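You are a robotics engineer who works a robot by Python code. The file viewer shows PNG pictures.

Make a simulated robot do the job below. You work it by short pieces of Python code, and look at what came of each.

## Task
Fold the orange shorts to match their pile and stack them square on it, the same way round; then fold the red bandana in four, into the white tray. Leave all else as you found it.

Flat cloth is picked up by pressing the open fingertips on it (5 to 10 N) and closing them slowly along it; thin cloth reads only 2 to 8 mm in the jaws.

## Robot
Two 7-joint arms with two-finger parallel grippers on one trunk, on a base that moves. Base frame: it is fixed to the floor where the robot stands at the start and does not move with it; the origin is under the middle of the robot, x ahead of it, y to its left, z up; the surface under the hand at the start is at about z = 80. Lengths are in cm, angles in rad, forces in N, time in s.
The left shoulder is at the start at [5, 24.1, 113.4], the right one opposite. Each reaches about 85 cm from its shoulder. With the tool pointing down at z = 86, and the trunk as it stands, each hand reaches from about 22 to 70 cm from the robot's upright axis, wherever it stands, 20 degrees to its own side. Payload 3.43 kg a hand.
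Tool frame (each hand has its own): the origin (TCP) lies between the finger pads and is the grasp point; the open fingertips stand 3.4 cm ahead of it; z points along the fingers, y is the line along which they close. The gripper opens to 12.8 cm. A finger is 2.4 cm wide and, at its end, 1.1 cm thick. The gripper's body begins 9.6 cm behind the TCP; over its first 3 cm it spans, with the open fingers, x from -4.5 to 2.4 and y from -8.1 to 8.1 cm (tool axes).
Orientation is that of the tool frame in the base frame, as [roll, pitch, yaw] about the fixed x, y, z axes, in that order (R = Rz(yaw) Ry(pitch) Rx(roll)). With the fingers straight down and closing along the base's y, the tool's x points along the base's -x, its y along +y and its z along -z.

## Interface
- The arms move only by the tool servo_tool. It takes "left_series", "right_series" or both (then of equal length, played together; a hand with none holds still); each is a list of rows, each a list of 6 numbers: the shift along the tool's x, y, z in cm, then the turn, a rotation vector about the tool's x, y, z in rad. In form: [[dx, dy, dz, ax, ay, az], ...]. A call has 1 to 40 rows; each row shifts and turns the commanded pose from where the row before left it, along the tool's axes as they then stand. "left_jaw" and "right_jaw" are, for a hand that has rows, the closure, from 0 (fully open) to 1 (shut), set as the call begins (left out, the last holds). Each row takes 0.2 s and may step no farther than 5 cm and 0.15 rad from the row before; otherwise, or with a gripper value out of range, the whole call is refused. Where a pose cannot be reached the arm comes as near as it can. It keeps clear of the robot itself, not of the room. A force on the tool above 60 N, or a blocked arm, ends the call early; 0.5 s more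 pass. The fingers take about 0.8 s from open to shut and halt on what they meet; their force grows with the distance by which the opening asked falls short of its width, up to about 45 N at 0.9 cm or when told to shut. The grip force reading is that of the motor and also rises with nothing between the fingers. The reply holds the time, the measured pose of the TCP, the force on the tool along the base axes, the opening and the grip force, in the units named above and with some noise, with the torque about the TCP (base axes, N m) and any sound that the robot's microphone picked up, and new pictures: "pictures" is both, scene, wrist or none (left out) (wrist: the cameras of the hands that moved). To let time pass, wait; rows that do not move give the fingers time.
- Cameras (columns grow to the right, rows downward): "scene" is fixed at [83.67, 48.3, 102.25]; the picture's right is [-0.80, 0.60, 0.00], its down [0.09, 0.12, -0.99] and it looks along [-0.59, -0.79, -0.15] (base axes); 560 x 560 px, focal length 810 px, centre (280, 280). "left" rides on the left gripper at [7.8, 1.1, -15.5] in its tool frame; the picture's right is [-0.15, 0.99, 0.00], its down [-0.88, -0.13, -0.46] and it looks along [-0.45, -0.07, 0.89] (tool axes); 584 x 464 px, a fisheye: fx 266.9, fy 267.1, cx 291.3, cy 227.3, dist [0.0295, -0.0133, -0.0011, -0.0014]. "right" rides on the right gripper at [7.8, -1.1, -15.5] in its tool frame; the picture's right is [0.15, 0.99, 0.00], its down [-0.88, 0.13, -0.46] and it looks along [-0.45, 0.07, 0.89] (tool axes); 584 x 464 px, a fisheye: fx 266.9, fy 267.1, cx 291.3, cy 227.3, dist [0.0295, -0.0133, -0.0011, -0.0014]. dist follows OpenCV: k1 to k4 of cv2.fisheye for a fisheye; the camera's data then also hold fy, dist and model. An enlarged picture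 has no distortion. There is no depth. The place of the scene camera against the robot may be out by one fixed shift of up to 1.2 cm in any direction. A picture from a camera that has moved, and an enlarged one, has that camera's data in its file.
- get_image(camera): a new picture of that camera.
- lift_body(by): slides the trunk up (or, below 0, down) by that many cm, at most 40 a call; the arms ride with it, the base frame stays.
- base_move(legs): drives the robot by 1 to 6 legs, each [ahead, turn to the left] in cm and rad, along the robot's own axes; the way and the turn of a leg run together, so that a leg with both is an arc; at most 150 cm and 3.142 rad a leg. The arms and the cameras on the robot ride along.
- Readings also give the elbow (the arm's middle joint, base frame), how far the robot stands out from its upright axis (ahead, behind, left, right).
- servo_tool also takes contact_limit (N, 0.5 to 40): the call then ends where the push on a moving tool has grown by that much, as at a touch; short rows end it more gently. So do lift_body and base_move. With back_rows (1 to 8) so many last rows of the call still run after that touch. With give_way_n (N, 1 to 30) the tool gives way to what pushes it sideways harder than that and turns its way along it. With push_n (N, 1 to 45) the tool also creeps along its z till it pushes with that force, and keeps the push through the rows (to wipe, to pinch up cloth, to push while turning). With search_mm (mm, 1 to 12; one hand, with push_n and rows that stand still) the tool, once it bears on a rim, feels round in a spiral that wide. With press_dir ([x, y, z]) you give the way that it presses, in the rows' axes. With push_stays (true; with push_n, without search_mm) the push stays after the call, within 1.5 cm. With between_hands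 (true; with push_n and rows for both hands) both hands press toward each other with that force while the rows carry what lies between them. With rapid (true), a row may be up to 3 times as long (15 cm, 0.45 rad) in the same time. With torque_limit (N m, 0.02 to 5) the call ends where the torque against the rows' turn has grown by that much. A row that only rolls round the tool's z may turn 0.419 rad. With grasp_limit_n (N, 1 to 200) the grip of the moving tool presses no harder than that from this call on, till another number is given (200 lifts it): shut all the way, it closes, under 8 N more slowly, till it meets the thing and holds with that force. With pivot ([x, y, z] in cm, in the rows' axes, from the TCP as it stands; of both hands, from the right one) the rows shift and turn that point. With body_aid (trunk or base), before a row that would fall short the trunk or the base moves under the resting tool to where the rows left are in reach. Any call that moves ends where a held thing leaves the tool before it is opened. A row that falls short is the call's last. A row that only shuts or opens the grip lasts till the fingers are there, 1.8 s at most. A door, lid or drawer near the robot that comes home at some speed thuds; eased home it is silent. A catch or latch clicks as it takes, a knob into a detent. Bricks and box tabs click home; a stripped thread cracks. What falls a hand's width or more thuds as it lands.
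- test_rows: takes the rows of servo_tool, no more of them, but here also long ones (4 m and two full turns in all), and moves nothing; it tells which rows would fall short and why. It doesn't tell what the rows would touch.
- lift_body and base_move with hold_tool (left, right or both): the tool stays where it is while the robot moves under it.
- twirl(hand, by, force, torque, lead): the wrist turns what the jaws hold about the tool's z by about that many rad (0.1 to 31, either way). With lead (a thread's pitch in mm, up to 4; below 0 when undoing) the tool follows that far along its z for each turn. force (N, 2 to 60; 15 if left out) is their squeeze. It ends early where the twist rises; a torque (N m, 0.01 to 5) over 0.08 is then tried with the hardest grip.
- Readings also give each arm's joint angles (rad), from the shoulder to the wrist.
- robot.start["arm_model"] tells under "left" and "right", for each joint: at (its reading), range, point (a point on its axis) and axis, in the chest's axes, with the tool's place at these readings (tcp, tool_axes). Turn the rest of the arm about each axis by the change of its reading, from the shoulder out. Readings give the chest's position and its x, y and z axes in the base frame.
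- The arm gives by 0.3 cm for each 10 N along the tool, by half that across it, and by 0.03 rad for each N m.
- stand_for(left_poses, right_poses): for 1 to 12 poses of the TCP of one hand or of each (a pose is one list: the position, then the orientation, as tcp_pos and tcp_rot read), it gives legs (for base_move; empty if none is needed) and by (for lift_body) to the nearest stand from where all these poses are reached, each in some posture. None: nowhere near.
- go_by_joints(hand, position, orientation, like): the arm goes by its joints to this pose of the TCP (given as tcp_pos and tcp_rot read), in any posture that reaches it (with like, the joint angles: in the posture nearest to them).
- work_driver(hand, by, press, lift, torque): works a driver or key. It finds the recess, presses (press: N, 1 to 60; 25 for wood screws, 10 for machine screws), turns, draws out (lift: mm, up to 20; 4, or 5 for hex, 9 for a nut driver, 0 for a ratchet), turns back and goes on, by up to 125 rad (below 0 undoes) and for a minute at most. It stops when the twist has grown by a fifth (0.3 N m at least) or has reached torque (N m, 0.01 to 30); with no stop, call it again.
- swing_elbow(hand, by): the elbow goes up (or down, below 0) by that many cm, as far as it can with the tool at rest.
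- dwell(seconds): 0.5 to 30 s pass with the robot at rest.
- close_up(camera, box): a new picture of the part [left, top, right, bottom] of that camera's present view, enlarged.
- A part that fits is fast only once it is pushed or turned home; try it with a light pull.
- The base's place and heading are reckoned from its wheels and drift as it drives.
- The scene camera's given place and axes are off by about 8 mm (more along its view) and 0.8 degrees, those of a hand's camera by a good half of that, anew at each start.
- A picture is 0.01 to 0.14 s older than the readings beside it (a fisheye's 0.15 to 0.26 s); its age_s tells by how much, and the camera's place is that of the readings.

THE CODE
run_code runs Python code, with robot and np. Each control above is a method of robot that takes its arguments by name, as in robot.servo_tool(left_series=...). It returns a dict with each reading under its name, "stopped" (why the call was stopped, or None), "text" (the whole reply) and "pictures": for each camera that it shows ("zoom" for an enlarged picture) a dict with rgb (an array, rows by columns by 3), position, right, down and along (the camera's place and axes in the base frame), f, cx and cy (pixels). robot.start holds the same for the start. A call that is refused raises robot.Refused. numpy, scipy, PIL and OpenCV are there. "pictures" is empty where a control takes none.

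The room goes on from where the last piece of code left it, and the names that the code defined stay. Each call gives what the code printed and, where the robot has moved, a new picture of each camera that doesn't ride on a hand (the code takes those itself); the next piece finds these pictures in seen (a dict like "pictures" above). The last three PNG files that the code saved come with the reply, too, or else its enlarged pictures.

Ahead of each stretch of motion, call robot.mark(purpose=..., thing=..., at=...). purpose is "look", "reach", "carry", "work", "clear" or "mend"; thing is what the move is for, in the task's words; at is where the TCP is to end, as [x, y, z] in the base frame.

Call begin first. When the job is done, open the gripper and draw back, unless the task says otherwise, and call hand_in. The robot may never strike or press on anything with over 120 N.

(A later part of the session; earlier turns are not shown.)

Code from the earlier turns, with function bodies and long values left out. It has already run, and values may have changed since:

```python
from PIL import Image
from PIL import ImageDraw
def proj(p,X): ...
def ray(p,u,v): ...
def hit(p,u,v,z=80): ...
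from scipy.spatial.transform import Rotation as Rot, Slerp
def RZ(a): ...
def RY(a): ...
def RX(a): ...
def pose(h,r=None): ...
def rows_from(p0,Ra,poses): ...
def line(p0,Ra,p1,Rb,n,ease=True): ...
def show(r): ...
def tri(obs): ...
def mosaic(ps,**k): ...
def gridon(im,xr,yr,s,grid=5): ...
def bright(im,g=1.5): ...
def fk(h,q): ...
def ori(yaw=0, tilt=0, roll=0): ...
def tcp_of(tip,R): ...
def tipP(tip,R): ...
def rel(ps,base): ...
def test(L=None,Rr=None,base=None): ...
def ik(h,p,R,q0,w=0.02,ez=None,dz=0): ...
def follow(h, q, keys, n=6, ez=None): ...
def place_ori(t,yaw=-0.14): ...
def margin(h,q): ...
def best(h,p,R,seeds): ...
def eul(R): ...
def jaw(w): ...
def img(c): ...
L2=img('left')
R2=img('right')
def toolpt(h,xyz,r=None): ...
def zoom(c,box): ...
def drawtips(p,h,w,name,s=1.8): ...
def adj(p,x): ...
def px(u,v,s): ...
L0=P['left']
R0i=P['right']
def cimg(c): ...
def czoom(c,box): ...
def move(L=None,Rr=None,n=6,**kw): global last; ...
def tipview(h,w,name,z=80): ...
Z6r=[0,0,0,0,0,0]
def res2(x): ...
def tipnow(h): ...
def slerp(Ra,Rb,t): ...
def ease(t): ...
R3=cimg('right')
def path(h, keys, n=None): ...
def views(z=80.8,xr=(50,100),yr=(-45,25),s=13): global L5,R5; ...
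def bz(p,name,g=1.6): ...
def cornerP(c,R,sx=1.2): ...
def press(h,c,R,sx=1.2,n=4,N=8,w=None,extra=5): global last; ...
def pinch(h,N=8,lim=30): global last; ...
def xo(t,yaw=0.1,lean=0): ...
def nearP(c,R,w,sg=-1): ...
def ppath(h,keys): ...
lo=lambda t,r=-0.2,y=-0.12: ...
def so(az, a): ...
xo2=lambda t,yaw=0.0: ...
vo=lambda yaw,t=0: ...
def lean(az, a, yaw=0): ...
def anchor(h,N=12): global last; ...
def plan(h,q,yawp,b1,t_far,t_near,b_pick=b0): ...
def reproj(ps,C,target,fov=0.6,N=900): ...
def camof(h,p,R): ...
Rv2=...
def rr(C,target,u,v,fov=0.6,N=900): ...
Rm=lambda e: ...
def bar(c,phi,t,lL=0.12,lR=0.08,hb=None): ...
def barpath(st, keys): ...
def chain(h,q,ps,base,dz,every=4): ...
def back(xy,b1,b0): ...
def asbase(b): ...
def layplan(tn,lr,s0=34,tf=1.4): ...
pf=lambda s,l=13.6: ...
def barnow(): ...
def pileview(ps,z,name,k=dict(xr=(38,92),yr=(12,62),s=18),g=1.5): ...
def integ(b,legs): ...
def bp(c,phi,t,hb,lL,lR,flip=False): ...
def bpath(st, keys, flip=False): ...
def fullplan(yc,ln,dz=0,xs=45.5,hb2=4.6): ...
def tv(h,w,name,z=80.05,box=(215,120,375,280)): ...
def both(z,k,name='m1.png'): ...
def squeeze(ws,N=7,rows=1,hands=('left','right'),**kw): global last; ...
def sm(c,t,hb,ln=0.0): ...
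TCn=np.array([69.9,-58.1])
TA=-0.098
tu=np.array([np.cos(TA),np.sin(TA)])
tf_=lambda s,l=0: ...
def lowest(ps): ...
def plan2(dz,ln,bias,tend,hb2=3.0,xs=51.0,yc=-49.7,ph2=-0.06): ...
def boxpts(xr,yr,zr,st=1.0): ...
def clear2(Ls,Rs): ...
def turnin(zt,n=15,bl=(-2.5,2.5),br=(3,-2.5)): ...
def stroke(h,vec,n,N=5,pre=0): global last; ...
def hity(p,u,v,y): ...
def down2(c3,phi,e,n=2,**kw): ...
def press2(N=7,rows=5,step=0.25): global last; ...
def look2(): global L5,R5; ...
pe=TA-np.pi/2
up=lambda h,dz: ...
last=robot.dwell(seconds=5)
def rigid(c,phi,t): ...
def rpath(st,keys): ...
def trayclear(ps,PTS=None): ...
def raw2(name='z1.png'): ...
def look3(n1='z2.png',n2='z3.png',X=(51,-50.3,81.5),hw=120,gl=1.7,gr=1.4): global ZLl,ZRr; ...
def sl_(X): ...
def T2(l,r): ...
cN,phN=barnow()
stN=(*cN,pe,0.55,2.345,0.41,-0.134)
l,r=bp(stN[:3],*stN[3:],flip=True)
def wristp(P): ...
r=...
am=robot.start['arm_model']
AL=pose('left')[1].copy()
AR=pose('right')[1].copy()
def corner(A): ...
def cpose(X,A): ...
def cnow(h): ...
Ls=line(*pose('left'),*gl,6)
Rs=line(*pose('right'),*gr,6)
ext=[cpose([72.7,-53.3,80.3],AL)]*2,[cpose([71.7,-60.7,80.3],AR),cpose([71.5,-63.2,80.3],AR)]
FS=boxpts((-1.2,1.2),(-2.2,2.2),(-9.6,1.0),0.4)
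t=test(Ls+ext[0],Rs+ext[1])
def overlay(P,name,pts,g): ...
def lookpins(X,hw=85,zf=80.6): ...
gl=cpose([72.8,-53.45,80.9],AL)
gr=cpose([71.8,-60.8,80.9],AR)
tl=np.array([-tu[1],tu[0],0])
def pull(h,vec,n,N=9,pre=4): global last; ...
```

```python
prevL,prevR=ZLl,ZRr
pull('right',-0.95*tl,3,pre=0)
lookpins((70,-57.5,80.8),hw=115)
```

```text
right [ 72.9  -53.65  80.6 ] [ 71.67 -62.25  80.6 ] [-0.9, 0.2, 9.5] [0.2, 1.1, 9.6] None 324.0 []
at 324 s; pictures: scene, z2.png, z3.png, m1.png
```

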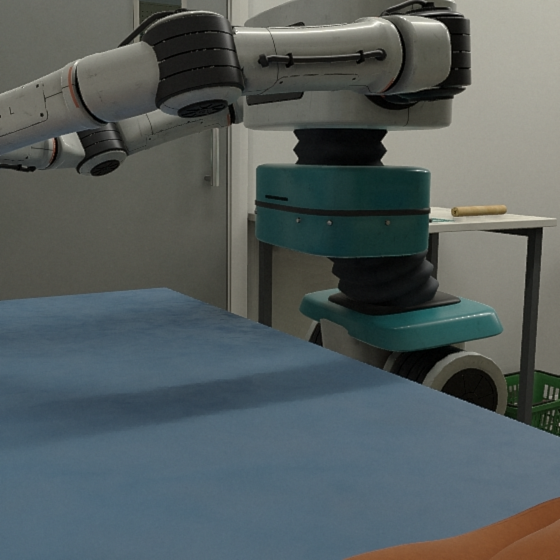

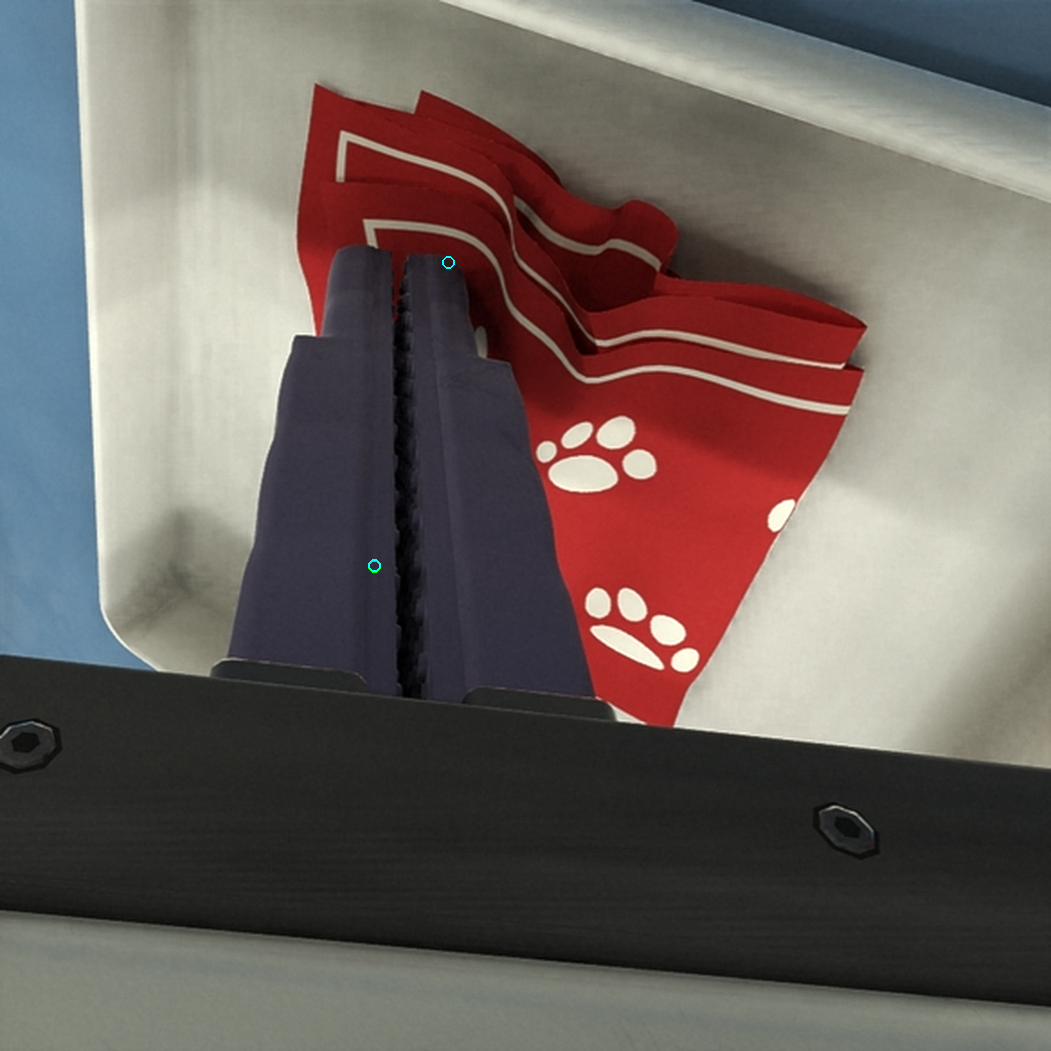

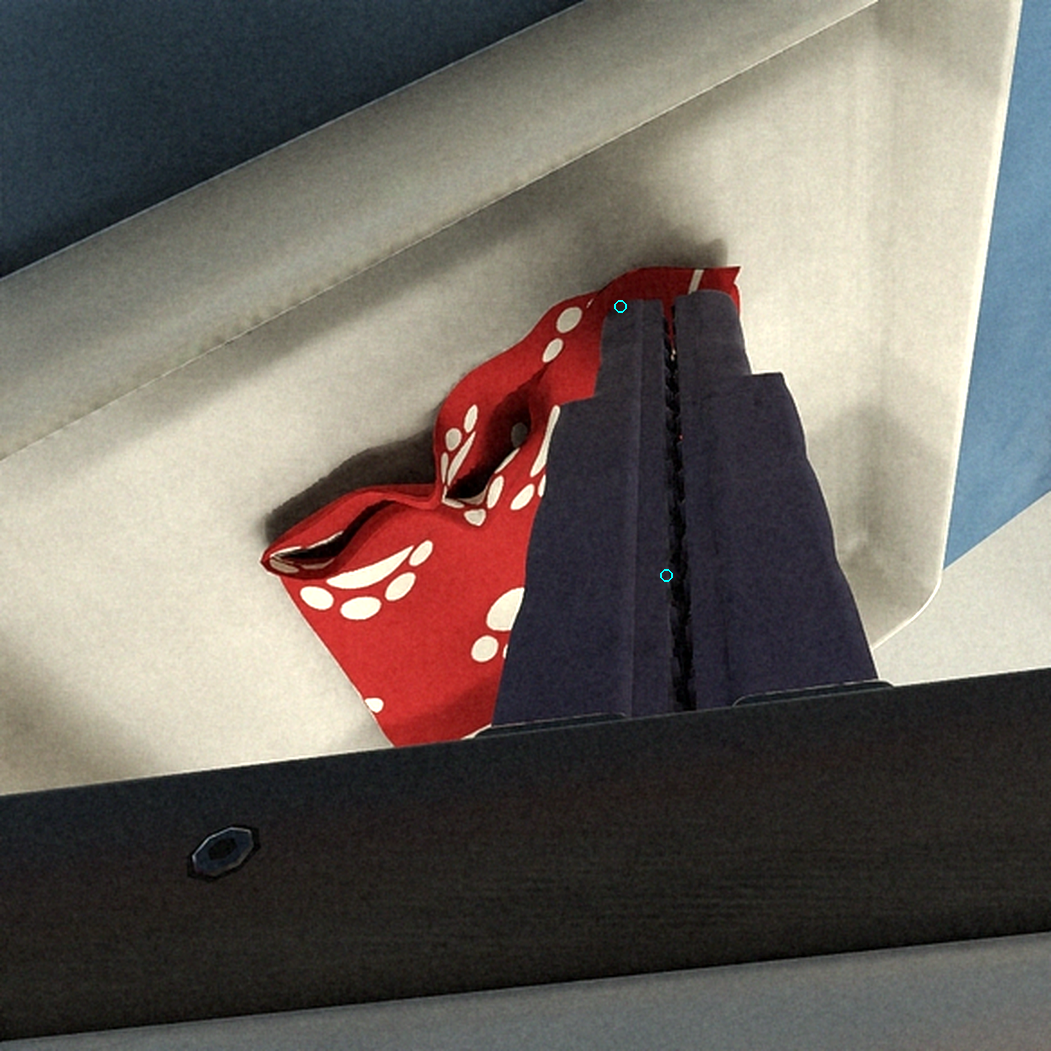

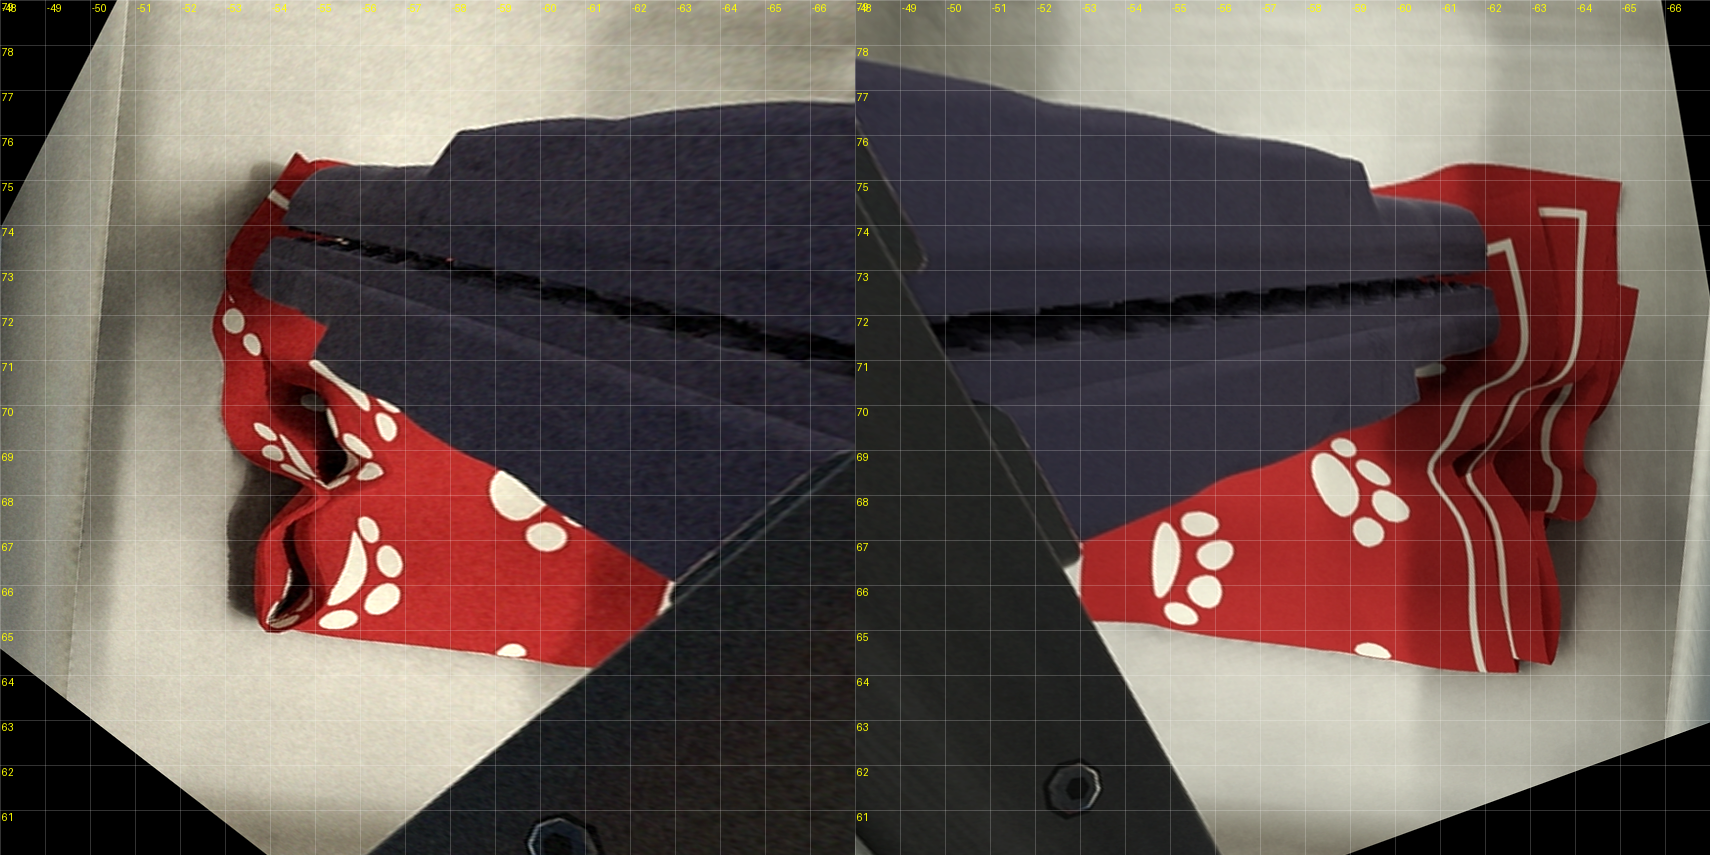

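```python
pl,Al=pose('left');pr,Ar=pose('right')
gl=cpose([66.5,-53.0,88.0],AL); gr=cpose([65.6,-60.6,88.0],AR)
Ls=ppath('left',[((pl+[0,0,0.9],Al),1),((pl+[-0.5,0,3],Al),1),(gl,3)]);Rs=ppath('right',[((pr+[0,0.1,0.9],Ar),1),((pr+[-0.5,0.3,3],Ar),1),(gr,3)])
t=test(Ls,Rs);print(t[:200])
if t.startswith('every'):
    robot.mark(purpose='clear',thing='red bandana',at=[65.1,-56.2,91.5])
    move(Ls,Rs)
    lookpins((70,-57.5,80.8),hw=85)
```

```text
every row is in reach
t 325.5 stopped None
left [65.55, -52.37, 90.95] [2.571, 0.344, 1.248] F [2.8, -0.7, 1.0] w 0.13 g 0.1 el [43.6, -15.1, 116.0]
right [64.62, -60.28, 90.78] [-2.6, 0.11, -1.608] F [0.1, 0.1, 0.8] w 0.23 g 0.0 el [28.5, -79.1, 104.2]
chest [2.57, -41.22, 113.49] base [2.6, -41.41, -0.228]
at 325 s; pictures: scene, z2.png, z3.png, m1.png
```

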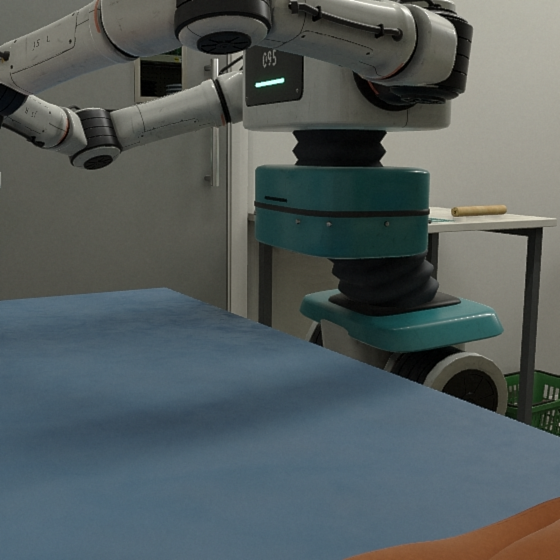

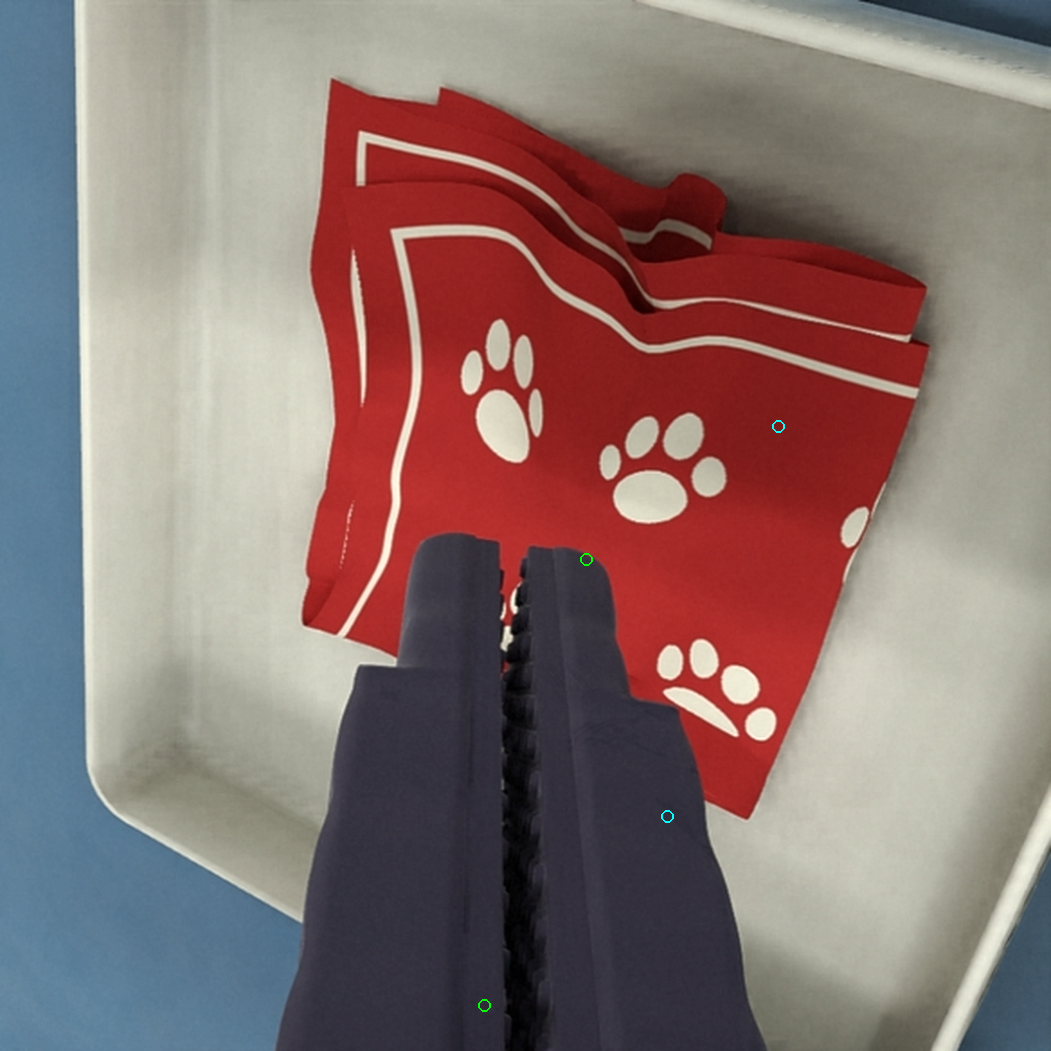

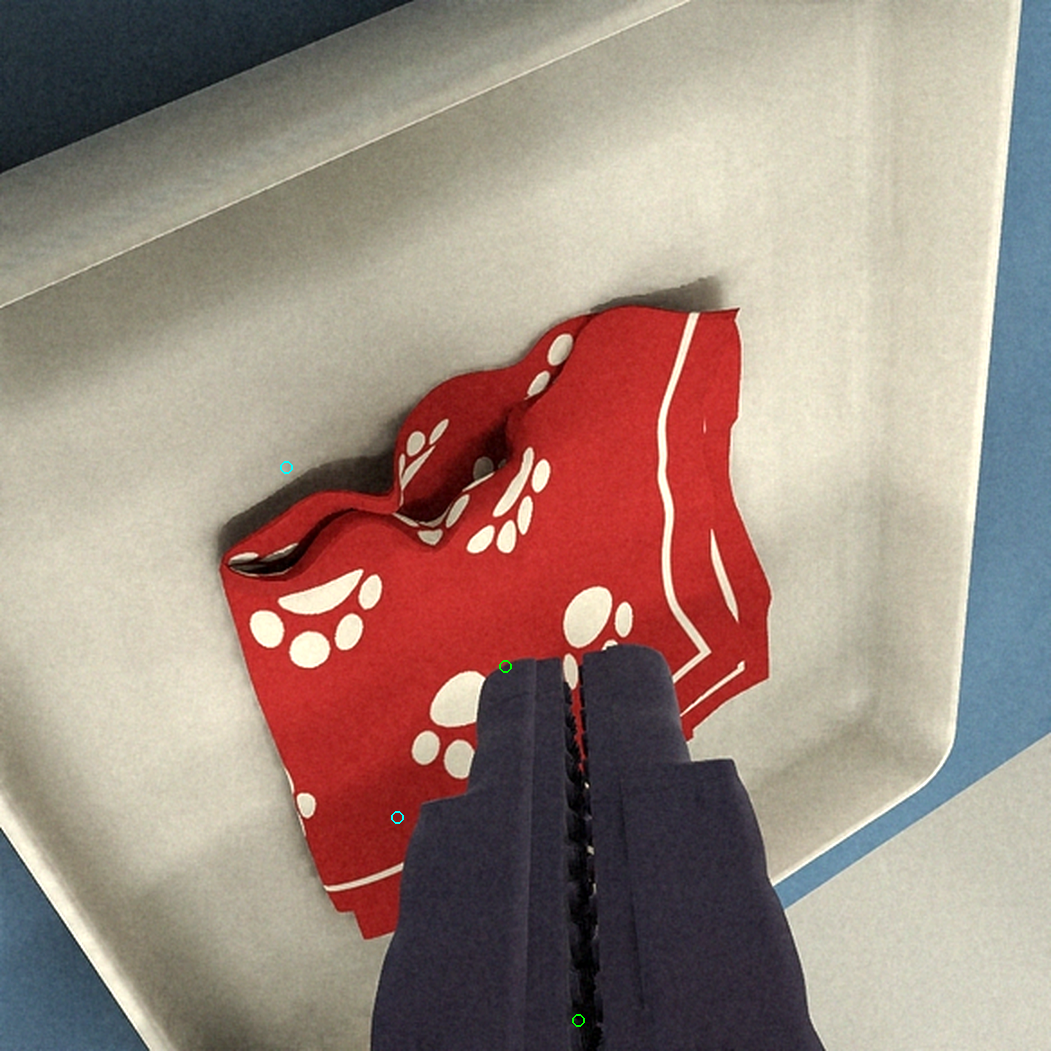

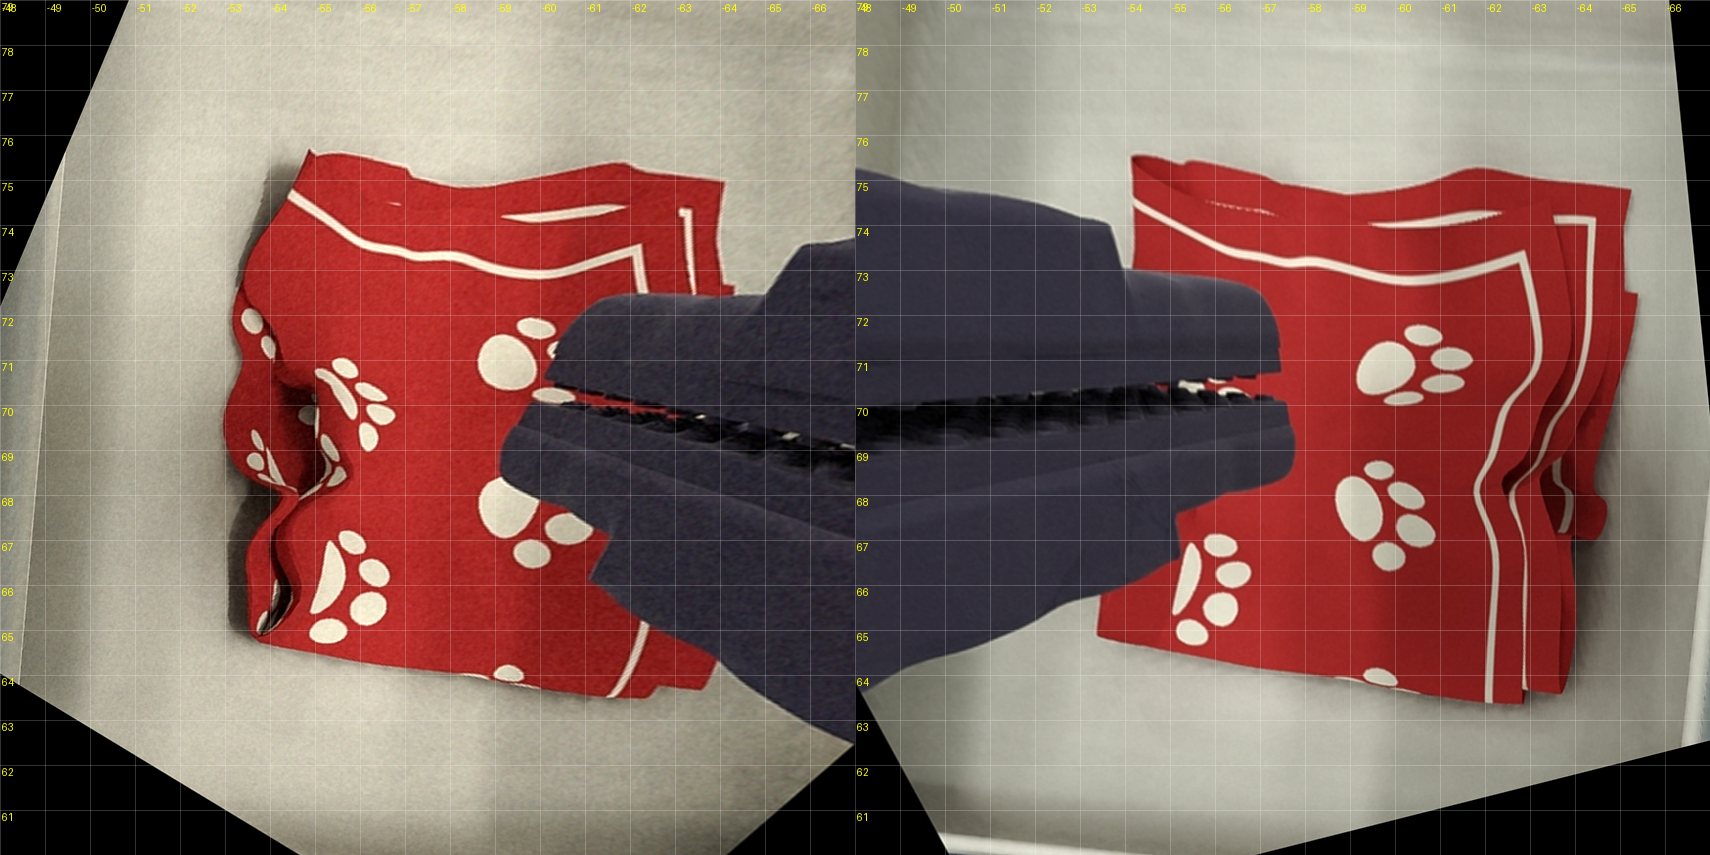

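```python
YW=-0.135
ey=np.array([-np.sin(YW),np.cos(YW),0]); ex=np.array([np.cos(YW),np.sin(YW),0])
def hpose(cmid,a,far):
    # cmid: middle of the two contact edges; a: lean toward the robot; far hand has its camera away from the robot
    A=RZ(YW)@vo(-np.pi if far else 0,a)
    offs=[A@np.array([x,0,3.4]) for x in (-1.12,1.12)]; o=min(offs,key=lambda v:v[2])
    return (np.array(cmid,float)-o,A)
NEAR=np.array([64.8,-58.0]); FAR=np.array([71.65,-58.45])
FO=lambda w: np.vstack([boxpts((-1.2,1.2),(sg*w/2,sg*(w/2+1.1)),(0.3,3.4),0.3) if sg>0 else boxpts((-1.2,1.2),(-(w/2+1.1),-w/2),(0.3,3.4),0.3) for sg in (-1,1)]+[boxpts((-1.2,1.2),(w/2,w/2+2),(-9.6,0.3),0.4),boxpts((-1.2,1.2),(-(w/2+2),-w/2),(-9.6,0.3),0.4)])
def rimclear(P,PTS,zr=83.0):
    W=P[0]+PTS@P[1].T; s=(W[:,:2]-TCn)@tu; l=(W[:,:2]-TCn)@np.array([-tu[1],tu[0]]); m=np.maximum(abs(s),abs(l))
    return round(float(np.hypot(np.maximum(0,abs(m-9.8)-0.45),np.maximum(0,W[:,2]-zr)).min()),2)
for an,af in ((0.85,0.5),(0.85,0.45),(0.8,0.4),(0.9,0.5)):
    f=hpose([*FAR,80.5],af,True); n=hpose([*NEAR,80.5],an,False); f2=hpose([*(FAR+2.2*ex[:2]),80.5],af,True)
    print(an,af,'hands',clear2([f],[n]),'rim',rimclear(n,FO(9.5)),rimclear(f2,FO(10)),'wrists',(f2[0]-23.6*f2[1][:,2]).round(1),(n[0]-23.6*n[1][:,2]).round(1))
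    for hd in (-0.228,-0.4,-0.5):
        sh=np.array([2.56,-41.22,113.5])+RZ(hd)@np.array([5,24.12,0]); print('   heading',hd,'left reach',np.linalg.norm(f2[0]-23.6*f2[1][:,2]-sh).round(1))
P=np.array(robot.start['arm_model']['left']['point']); print(np.linalg.norm(P[3]-P[1]),np.linalg.norm(P[5]-P[3]))
```

```text
0.85 0.5 hands [1.4] rim 0.69 2.16 wrists [ 62.  -57.1 104.7] [ 45.4 -55.4  99.2]
   heading -0.228 left reach 62.9
   heading -0.4 left reach 58.7
   heading -0.5 left reach 56.3
0.85 0.45 hands [2.2] rim 0.69 2.16 wrists [ 63.2 -57.3 105.3] [ 45.4 -55.4  99.2]
   heading -0.228 left reach 63.8
   heading -0.4 left reach 59.7
   heading -0.5 left reach 57.3
0.8 0.4 hands [2.4] rim 0.93 2.17 wrists [ 64.4 -57.5 105.8] [ 46.4 -55.5 100.1]
   heading -0.228 left reach 64.9
   heading -0.4 left reach 60.7
   heading -0.5 left reach 58.3
0.9 0.5 hands [2.1] rim 0.46 2.16 wrists [ 62.  -57.1 104.7] [ 44.5 -55.2  98.2]
   heading -0.228 left reach 62.9
   heading -0.4 left reach 58.7
   heading -0.5 left reach 56.3
31.060022537016934 30.06264459424686
at 325 s; pictures: none, as the robot has not moved
```

```python
p=czoom('scene',[260,260,560,560]); bz(p,'z1.png',1.8); Zb7=p
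La,Ra_=raw2('z2.png')
print([l for l in last['text'].split('\n') if 'stands' in l or 'stops' in l])
print(robot.start['text'][:1800] if 'text' in robot.start else robot.start.keys())
```

```text
['stands out: [68.0, 28.0, 42.0, 38.0]', 'stops so far: 1']
time: 0.0
left_tcp_pos: [35.52, 11.58, 101.21]
left_tcp_rot: [-3.14, 0.0, -3.136]
left_ft_force: [0.0, 0.0, 0.0]
left_moment: [0.0, 0.0, 0.0]
left_gripper_width: 12.79
left_grasp_force: 0.1
left_joint angles: [1.78, 0.628, -1.405, 2.058, 1.859, -1.742, 1.473]
left_elbow: [30.6, 40.7, 119.1]
right_tcp_pos: [29.59, -22.62, 101.89]
right_tcp_rot: [3.14, -0.002, 3.14]
right_ft_force: [0.0, 0.0, 0.0]
right_moment: [0.0, 0.0, 0.0]
right_gripper_width: 12.79
right_grasp_force: 0.0
right_joint angles: [-0.286, 2.318, 0.628, 2.34, -0.888, 1.244, -2.14]
right_elbow: [12.8, -46.1, 133.9]
trunk travel left (down, up): [-30.5, 9.6]
robot x, y, heading: [-0.14, 0.01, 0.003]
stands out: [40.0, 28.0, 47.0, 53.0]
chest position: [-0.0, 0.0, 113.37]
chest axes: [[1.0, 0.0, 0.0], [0.0, 1.0, 0.0], [0.0, 0.0, 1.0]]
at 325 s; pictures: z1.png, z2.png
```

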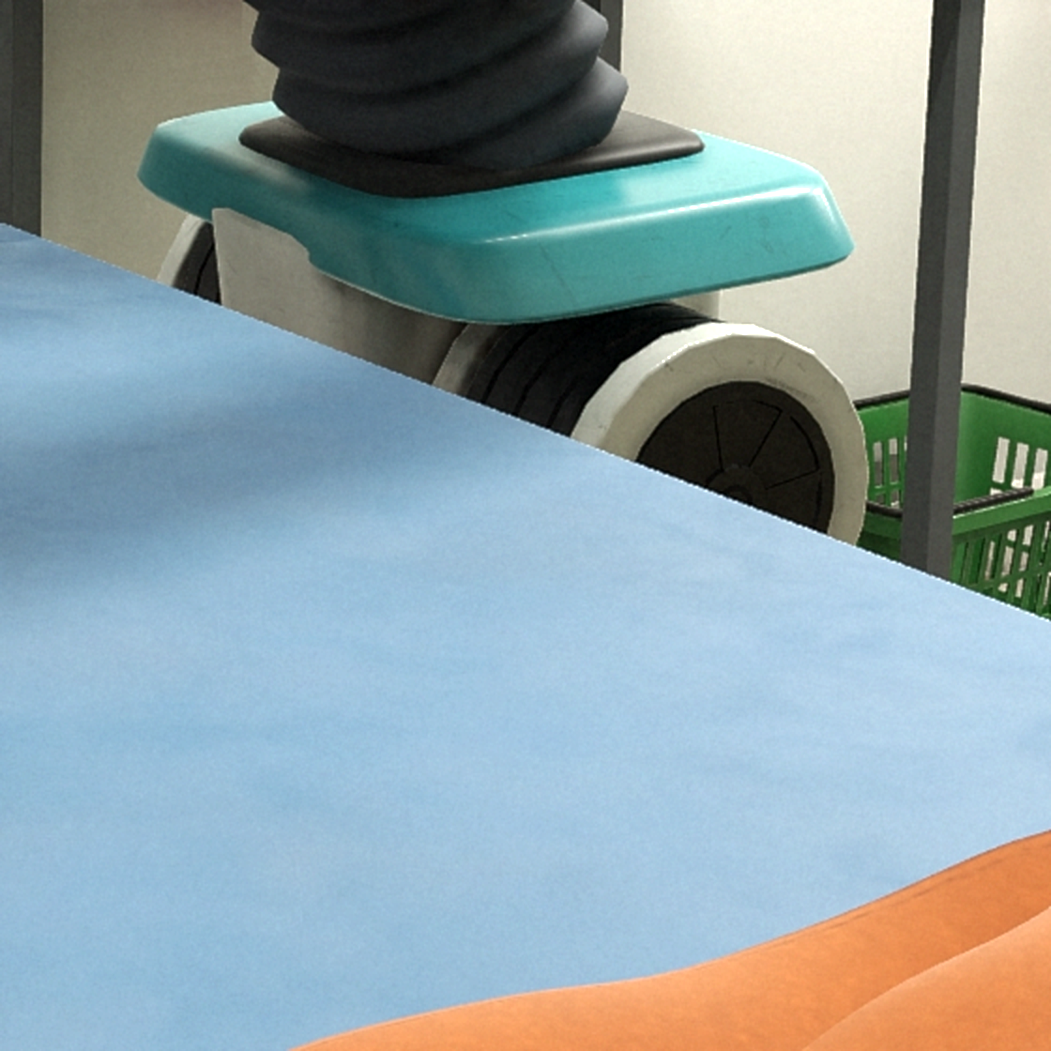

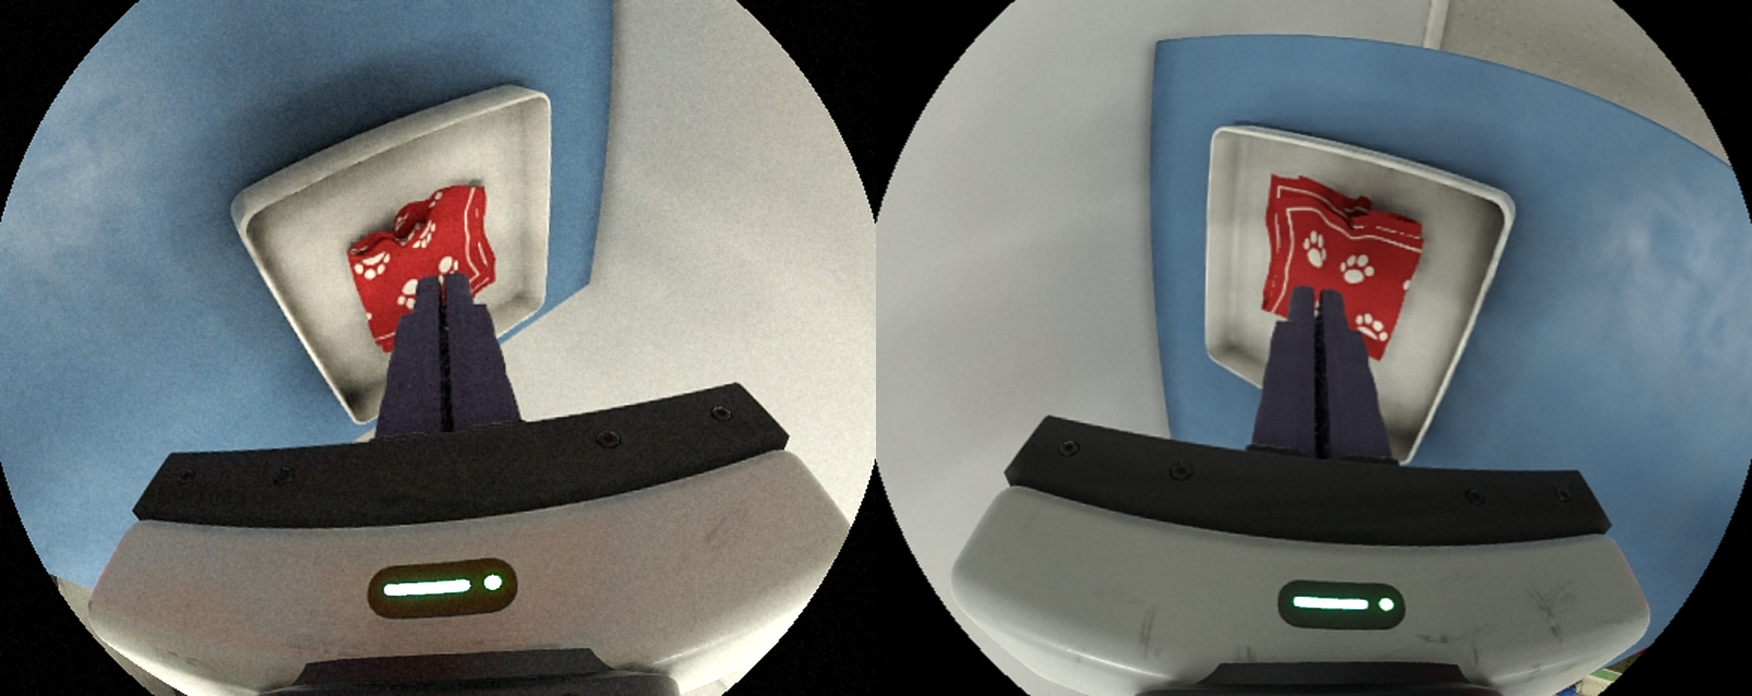

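```python
for q in [(0,225),(1051,620)]: print(hit(Zb7,q[0]*560/1051,q[1]*560/1051,80).round(1))
for q in [((1157-876)/1.5,42/1.5),((1752-876)/1.5,165/1.5)]: print(hit(Ra_,*q,80).round(1))
im=Image.new('RGB',(584*3,464*2))
for i,P in enumerate([R0i,R2,L0,R3,Rv2,L2]):
    im.paste(bright(Image.fromarray(P['rgb']),1.6),((i%3)*584,(i//3)*464))
im.save('z1.png')
Image.open('all.png').crop((0,0,1168,464)).resize((1752,696),Image.LANCZOS).point(lambda v:min(255,int(v*1.8))).save('z2.png')
```

```text
[ 24.1 -36.3  80. ]
[29.9 12.6 80. ]
[ 88.5 -76.6  80. ]
[ 45.2 -73.   80. ]
at 325 s; pictures: z1.png, z2.png
```

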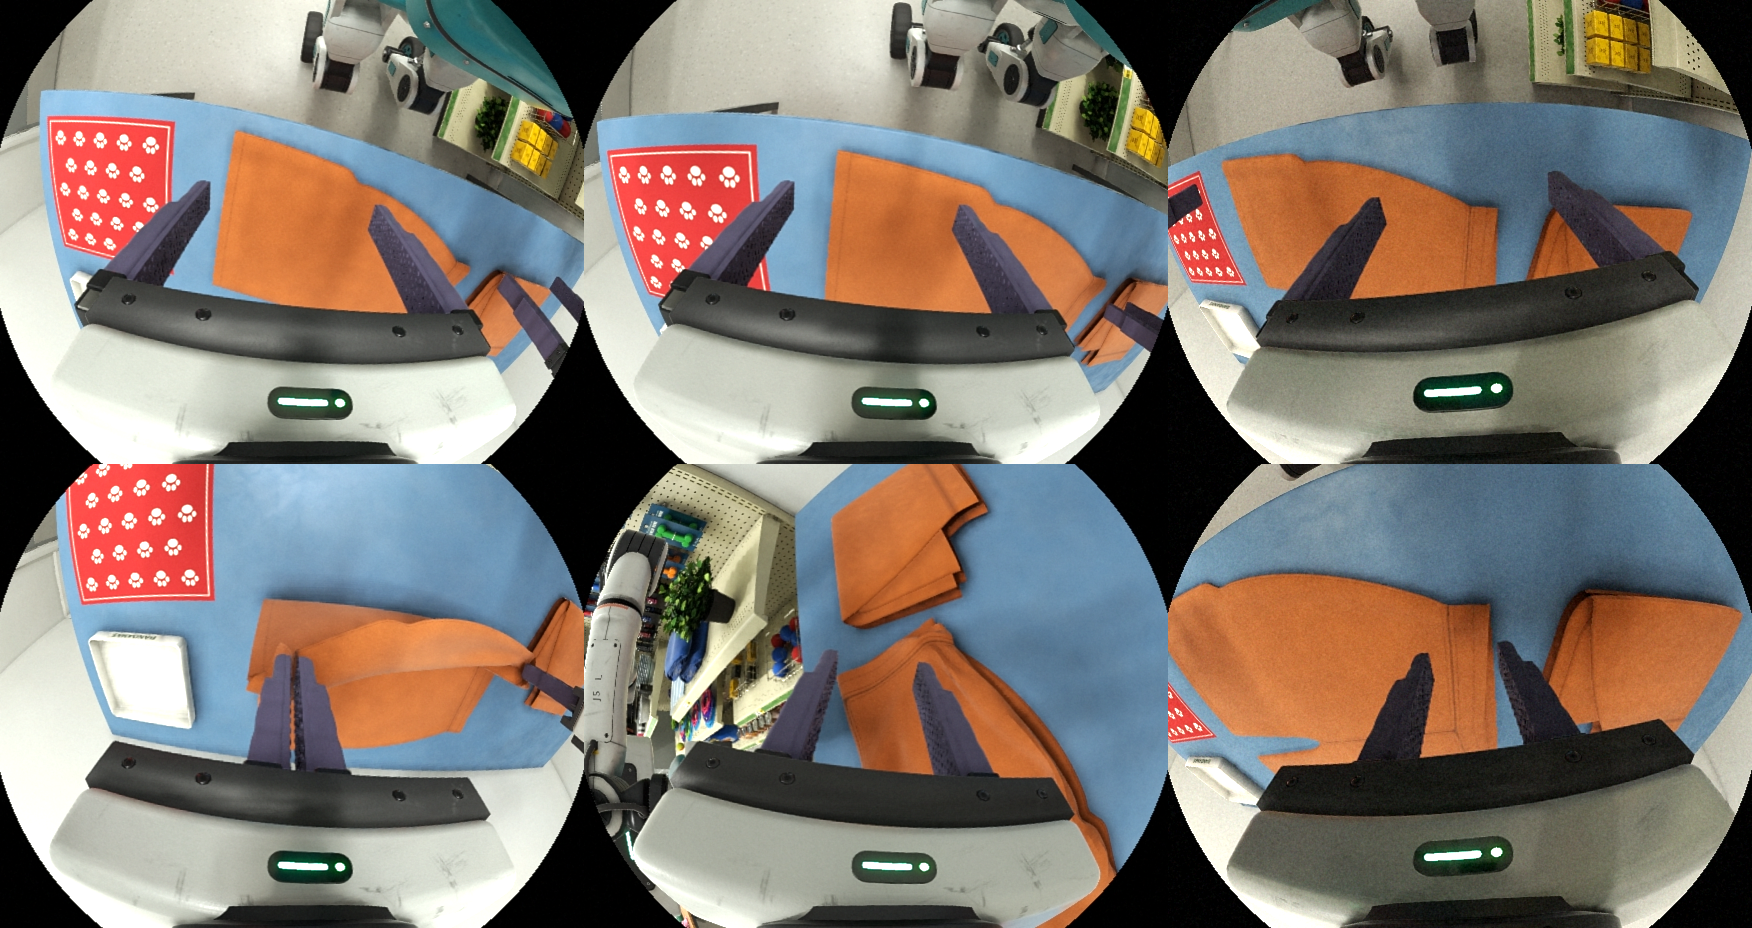

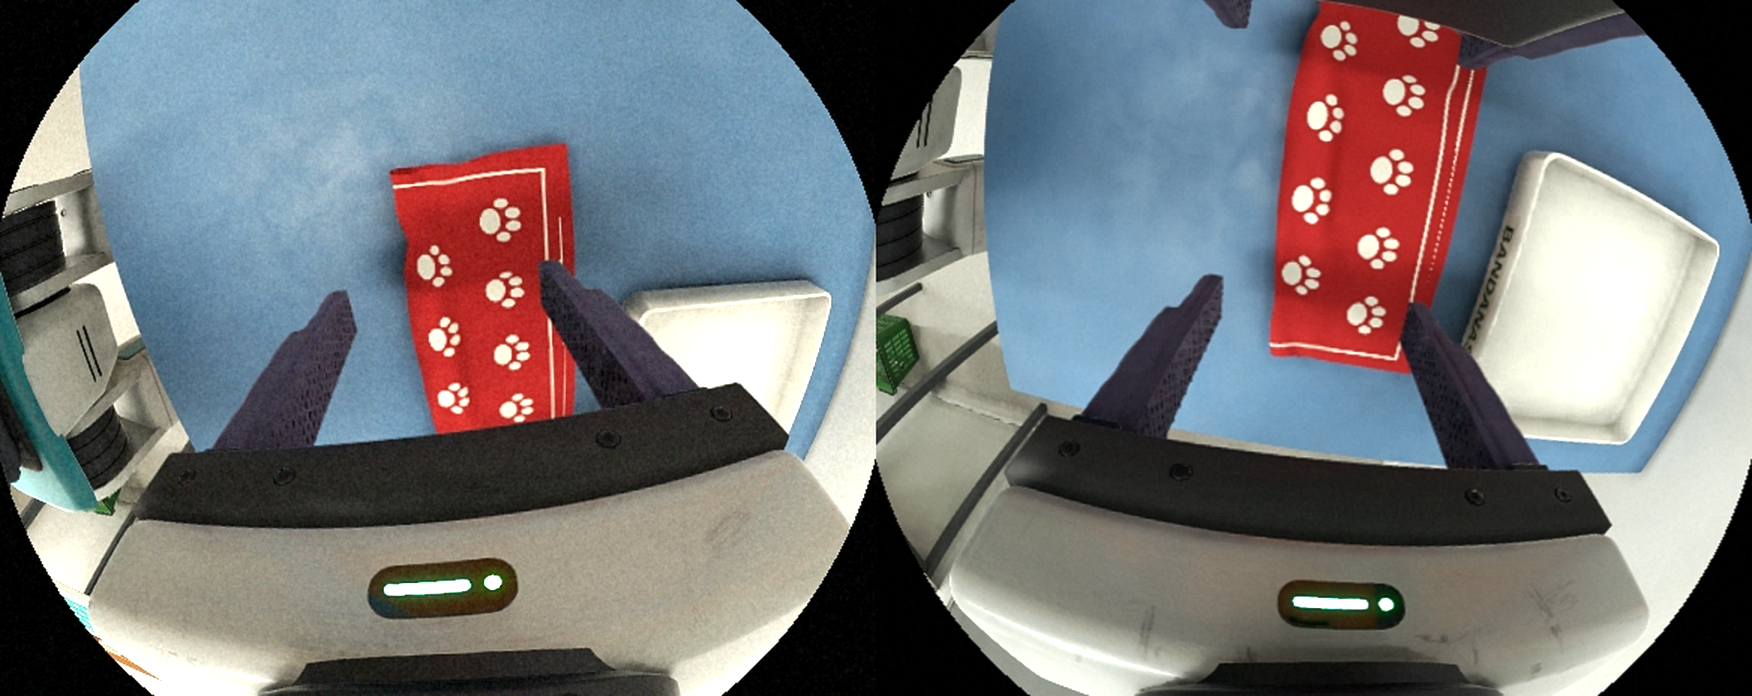

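```python
for P,q in ((R0i,(195,94)),(R2,(779-584,104)),(R2,(779-584,113))): print('foot tip',hit(P,*q,3).round(1))
print(tri([(R0i,195,94),(R2,779-584,103)]))
for P,q in ((R0i,(306,62)),(R0i,(303,15)),(R2,(892-584,55))): print('wheel',hit(P,*q,9).round(1))
for P,q in ((R0i,(318,88)),(R0i,(352,90))): print('knee',hit(P,*q,38).round(1))
```

```text
foot tip [ 22.9 -64.8   3. ]
foot tip [ 23.2 -64.5   3. ]
foot tip [ 26.8 -64.6   3. ]
(array([ 22.2, -42.1,  66. ]), [0.12, 0.12])
wheel [  5.8 -20.4   9. ]
wheel [-13.5 -24.4   9. ]
wheel [  4.8 -22.    9. ]
knee [ 17.1 -16.8  38. ]
knee [15.7 -7.  38. ]
at 325 s; pictures: none, as the robot has not moved
```

```python
robot.mark(purpose='mend',thing='red bandana: take a stance to spread it by its four corners',at=[65.1,-56.2,91.0])
last=robot.base_move(legs=[[0,-0.25]],hold_tool='both'); show(last); print([l for l in last['text'].split('\n') if 'stop' in l or 'allow' in l or 'short' in l])
cN,phN=barnow()
def slerp_pose(P,Q,s): return (P[0]+(Q[0]-P[0])*s,slerp(P[1],Q[1],s))
stN=(*cN,pe,0.55,np.linalg.norm(tipnow('left')-tipnow('right'))/2,0.41,-0.125)
gF=hpose([*FAR,84.5],0.45,True); gN=hpose([*NEAR,84.5],0.85,False)
tF=gF[0]+3.4*gF[1][:,2]; tN=gN[0]+3.4*gN[1][:,2]
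stE=(*((tF+tN)/2),YW-np.pi,0,np.linalg.norm((tF-tN)[:2])/2,-0.45,-0.85)
mid=(np.array(stN)+np.array(stE))/2+np.array([-1,0,0.5,0,0.05,0.8,0,0])
Ls,Rs=bpath(stN,[(mid,7),(stE,7)],flip=True); Ls[-1]=gF; Rs[-1]=gN
ex2=[hpose([*FAR,80.2],0.45,True),hpose([*(FAR+2.5*ex[:2]),80.2],0.45,True)],[hpose([*NEAR,80.2],0.85,False)]*2
t=test(Ls+ex2[0],Rs+ex2[1]); print(t[:500]); print(clear2(Ls,Rs)); print([rimclear(P,FO(9)) for P in Ls],[rimclear(P,FO(9)) for P in Rs])
for h,P in (('left',Ls),('right',Rs)):
    r=np.array(rows_from(*pose(h),P)); print(np.linalg.norm(r[:,:3],axis=1).round(1),np.linalg.norm(r[:,3:],axis=1).round(3))
```

```text
t 328.6 stopped None
left [65.49, -52.64, 90.93] [2.576, 0.34, 1.248] F [1.1, -1.8, 1.2] w 0.13 g 0.0 el [48.0, -14.09, 116.7]
right [64.61, -60.38, 90.84] [-2.602, 0.108, -1.611] F [-1.8, -1.4, 1.3] w 0.23 g 0.0 el [24.9, -73.4, 106.6]
chest [2.56, -41.22, 113.5] base [2.62, -41.29, -0.482]
['stops so far: 1']
right hand would fall short: row 11, 12, 13, 14 (row 11: joint 5, 7 at its end (1 is at the shoulder); short by 0.6 cm and 0.122 rad; another posture of the arm reaches the last pose; with body_aid the robot looks for a place from which the rows are in reach)
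[4.0, 4.3, 4.6, 4.9, 5.1, 5.4, 5.5, 5.0, 4.5, 4.1, 3.6, 3.2, 2.8, 2.2]
[2.64, 2.97, 3.21, 3.23, 3.05, 2.96, 2.96, 3.04, 3.19, 3.4, 3.69, 4.03, 4.23, 3.87] [2.15, 1.99, 1.92, 1.89, 1.86, 1.83, 1.8, 1.71, 1.62, 1.68, 2.06, 2.67, 3.28, 3.65]
[0.6 0.6 0.6 0.6 0.6 0.7 0.7 0.9 0.8 0.8 0.7 0.7 0.6 0.6] [0.086 0.106 0.108 0.11  0.111 0.113 0.115 0.122 0.125 0.127 0.13  0.132
 0.135 0.137]
[0.4 0.4 0.4 0.4 0.5 0.5 0.5 0.5 0.5 0.5 0.6 0.6 0.7 0.5] [0.095 0.106 0.107 0.109 0.11  0.112 0.114 0.12  0.123 0.125 0.127 0.129
 0.131 0.133]
at 329 s; pictures: scene
```

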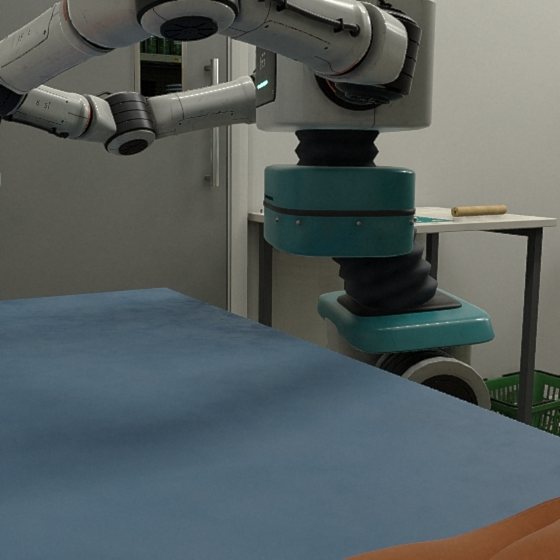

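```python
from scipy.optimize import least_squares
def chestT(r=None):
    r=r or last
    return np.array(r['chest position'],float),np.array(r['chest axes'],float).T
def fk(h,q,links=False):
    m=am[h]; Rr=np.eye(3); t=np.zeros(3); pts=[]
    for a0,pt,ax,qi in zip(m['at'],m['point'],m['axis'],q):
        pt=np.array(pt); pts.append(Rr@pt+t)
        Q=Rot.from_rotvec(np.array(ax)/np.linalg.norm(ax)*(qi-a0)).as_matrix()
        t=t+Rr@(pt-Q@pt); Rr=Rr@Q
    c,C=chestT(); p=c+C@(Rr@np.array(m['tcp'])+t); A=C@Rr@np.array(m['tool_axes']).T
    return (p,A,[c+C@x for x in pts]) if links else (p,A)
for h in ('left','right'):
    q=last[h+'_joint angles']; p,A=fk(h,q); print(h,q,(p-pose(h)[0]).round(2),Rot.from_matrix(A.T@pose(h)[1]).magnitude().round(3))
print(am['right']['range'])
def ik(h,P,q0,ez=None,lim=False):
    def f(q):
        p,A,L=fk(h,q,True); r=[*(p-P[0]),*(20*Rot.from_matrix(A.T@P[1]).as_rotvec()),*(0.05*(q-q0))]
        if ez is not None: r.append(0.2*(L[3][2]-ez))
        return r
    s=least_squares(f,np.array(q0,float)); return s.x
for ez in (100,106,112,118):
    q=np.array(last['right_joint angles']); out=[]
    for P in Rs+ex2[1][:1]:
        q=ik('right',P,q,ez); out.append(q.copy())
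    print('elbow z',ez); print(np.round(out[6],2),np.round(out[10],2),np.round(out[-2],2),np.round(out[-1],2),fk('right',q,True)[2][3].round(1),sep='\n')
```

```text
Traceback (most recent call last):
  File "code185", line 14, in <module>
    q=last[h+'_joint angles']; p,A=fk(h,q); print(h,q,(p-pose(h)[0]).round(2),Rot.from_matrix(A.T@pose(h)[1]).magnitude().round(3))
                                                                              ^^^^^^^^^^^^^^^^^^^^^^^^^^^^^^^^^^^^^^^^^^^^^^^^^
AttributeError: 'float' object has no attribute 'round'
at 329 s; pictures: none, as the robot has not moved
```

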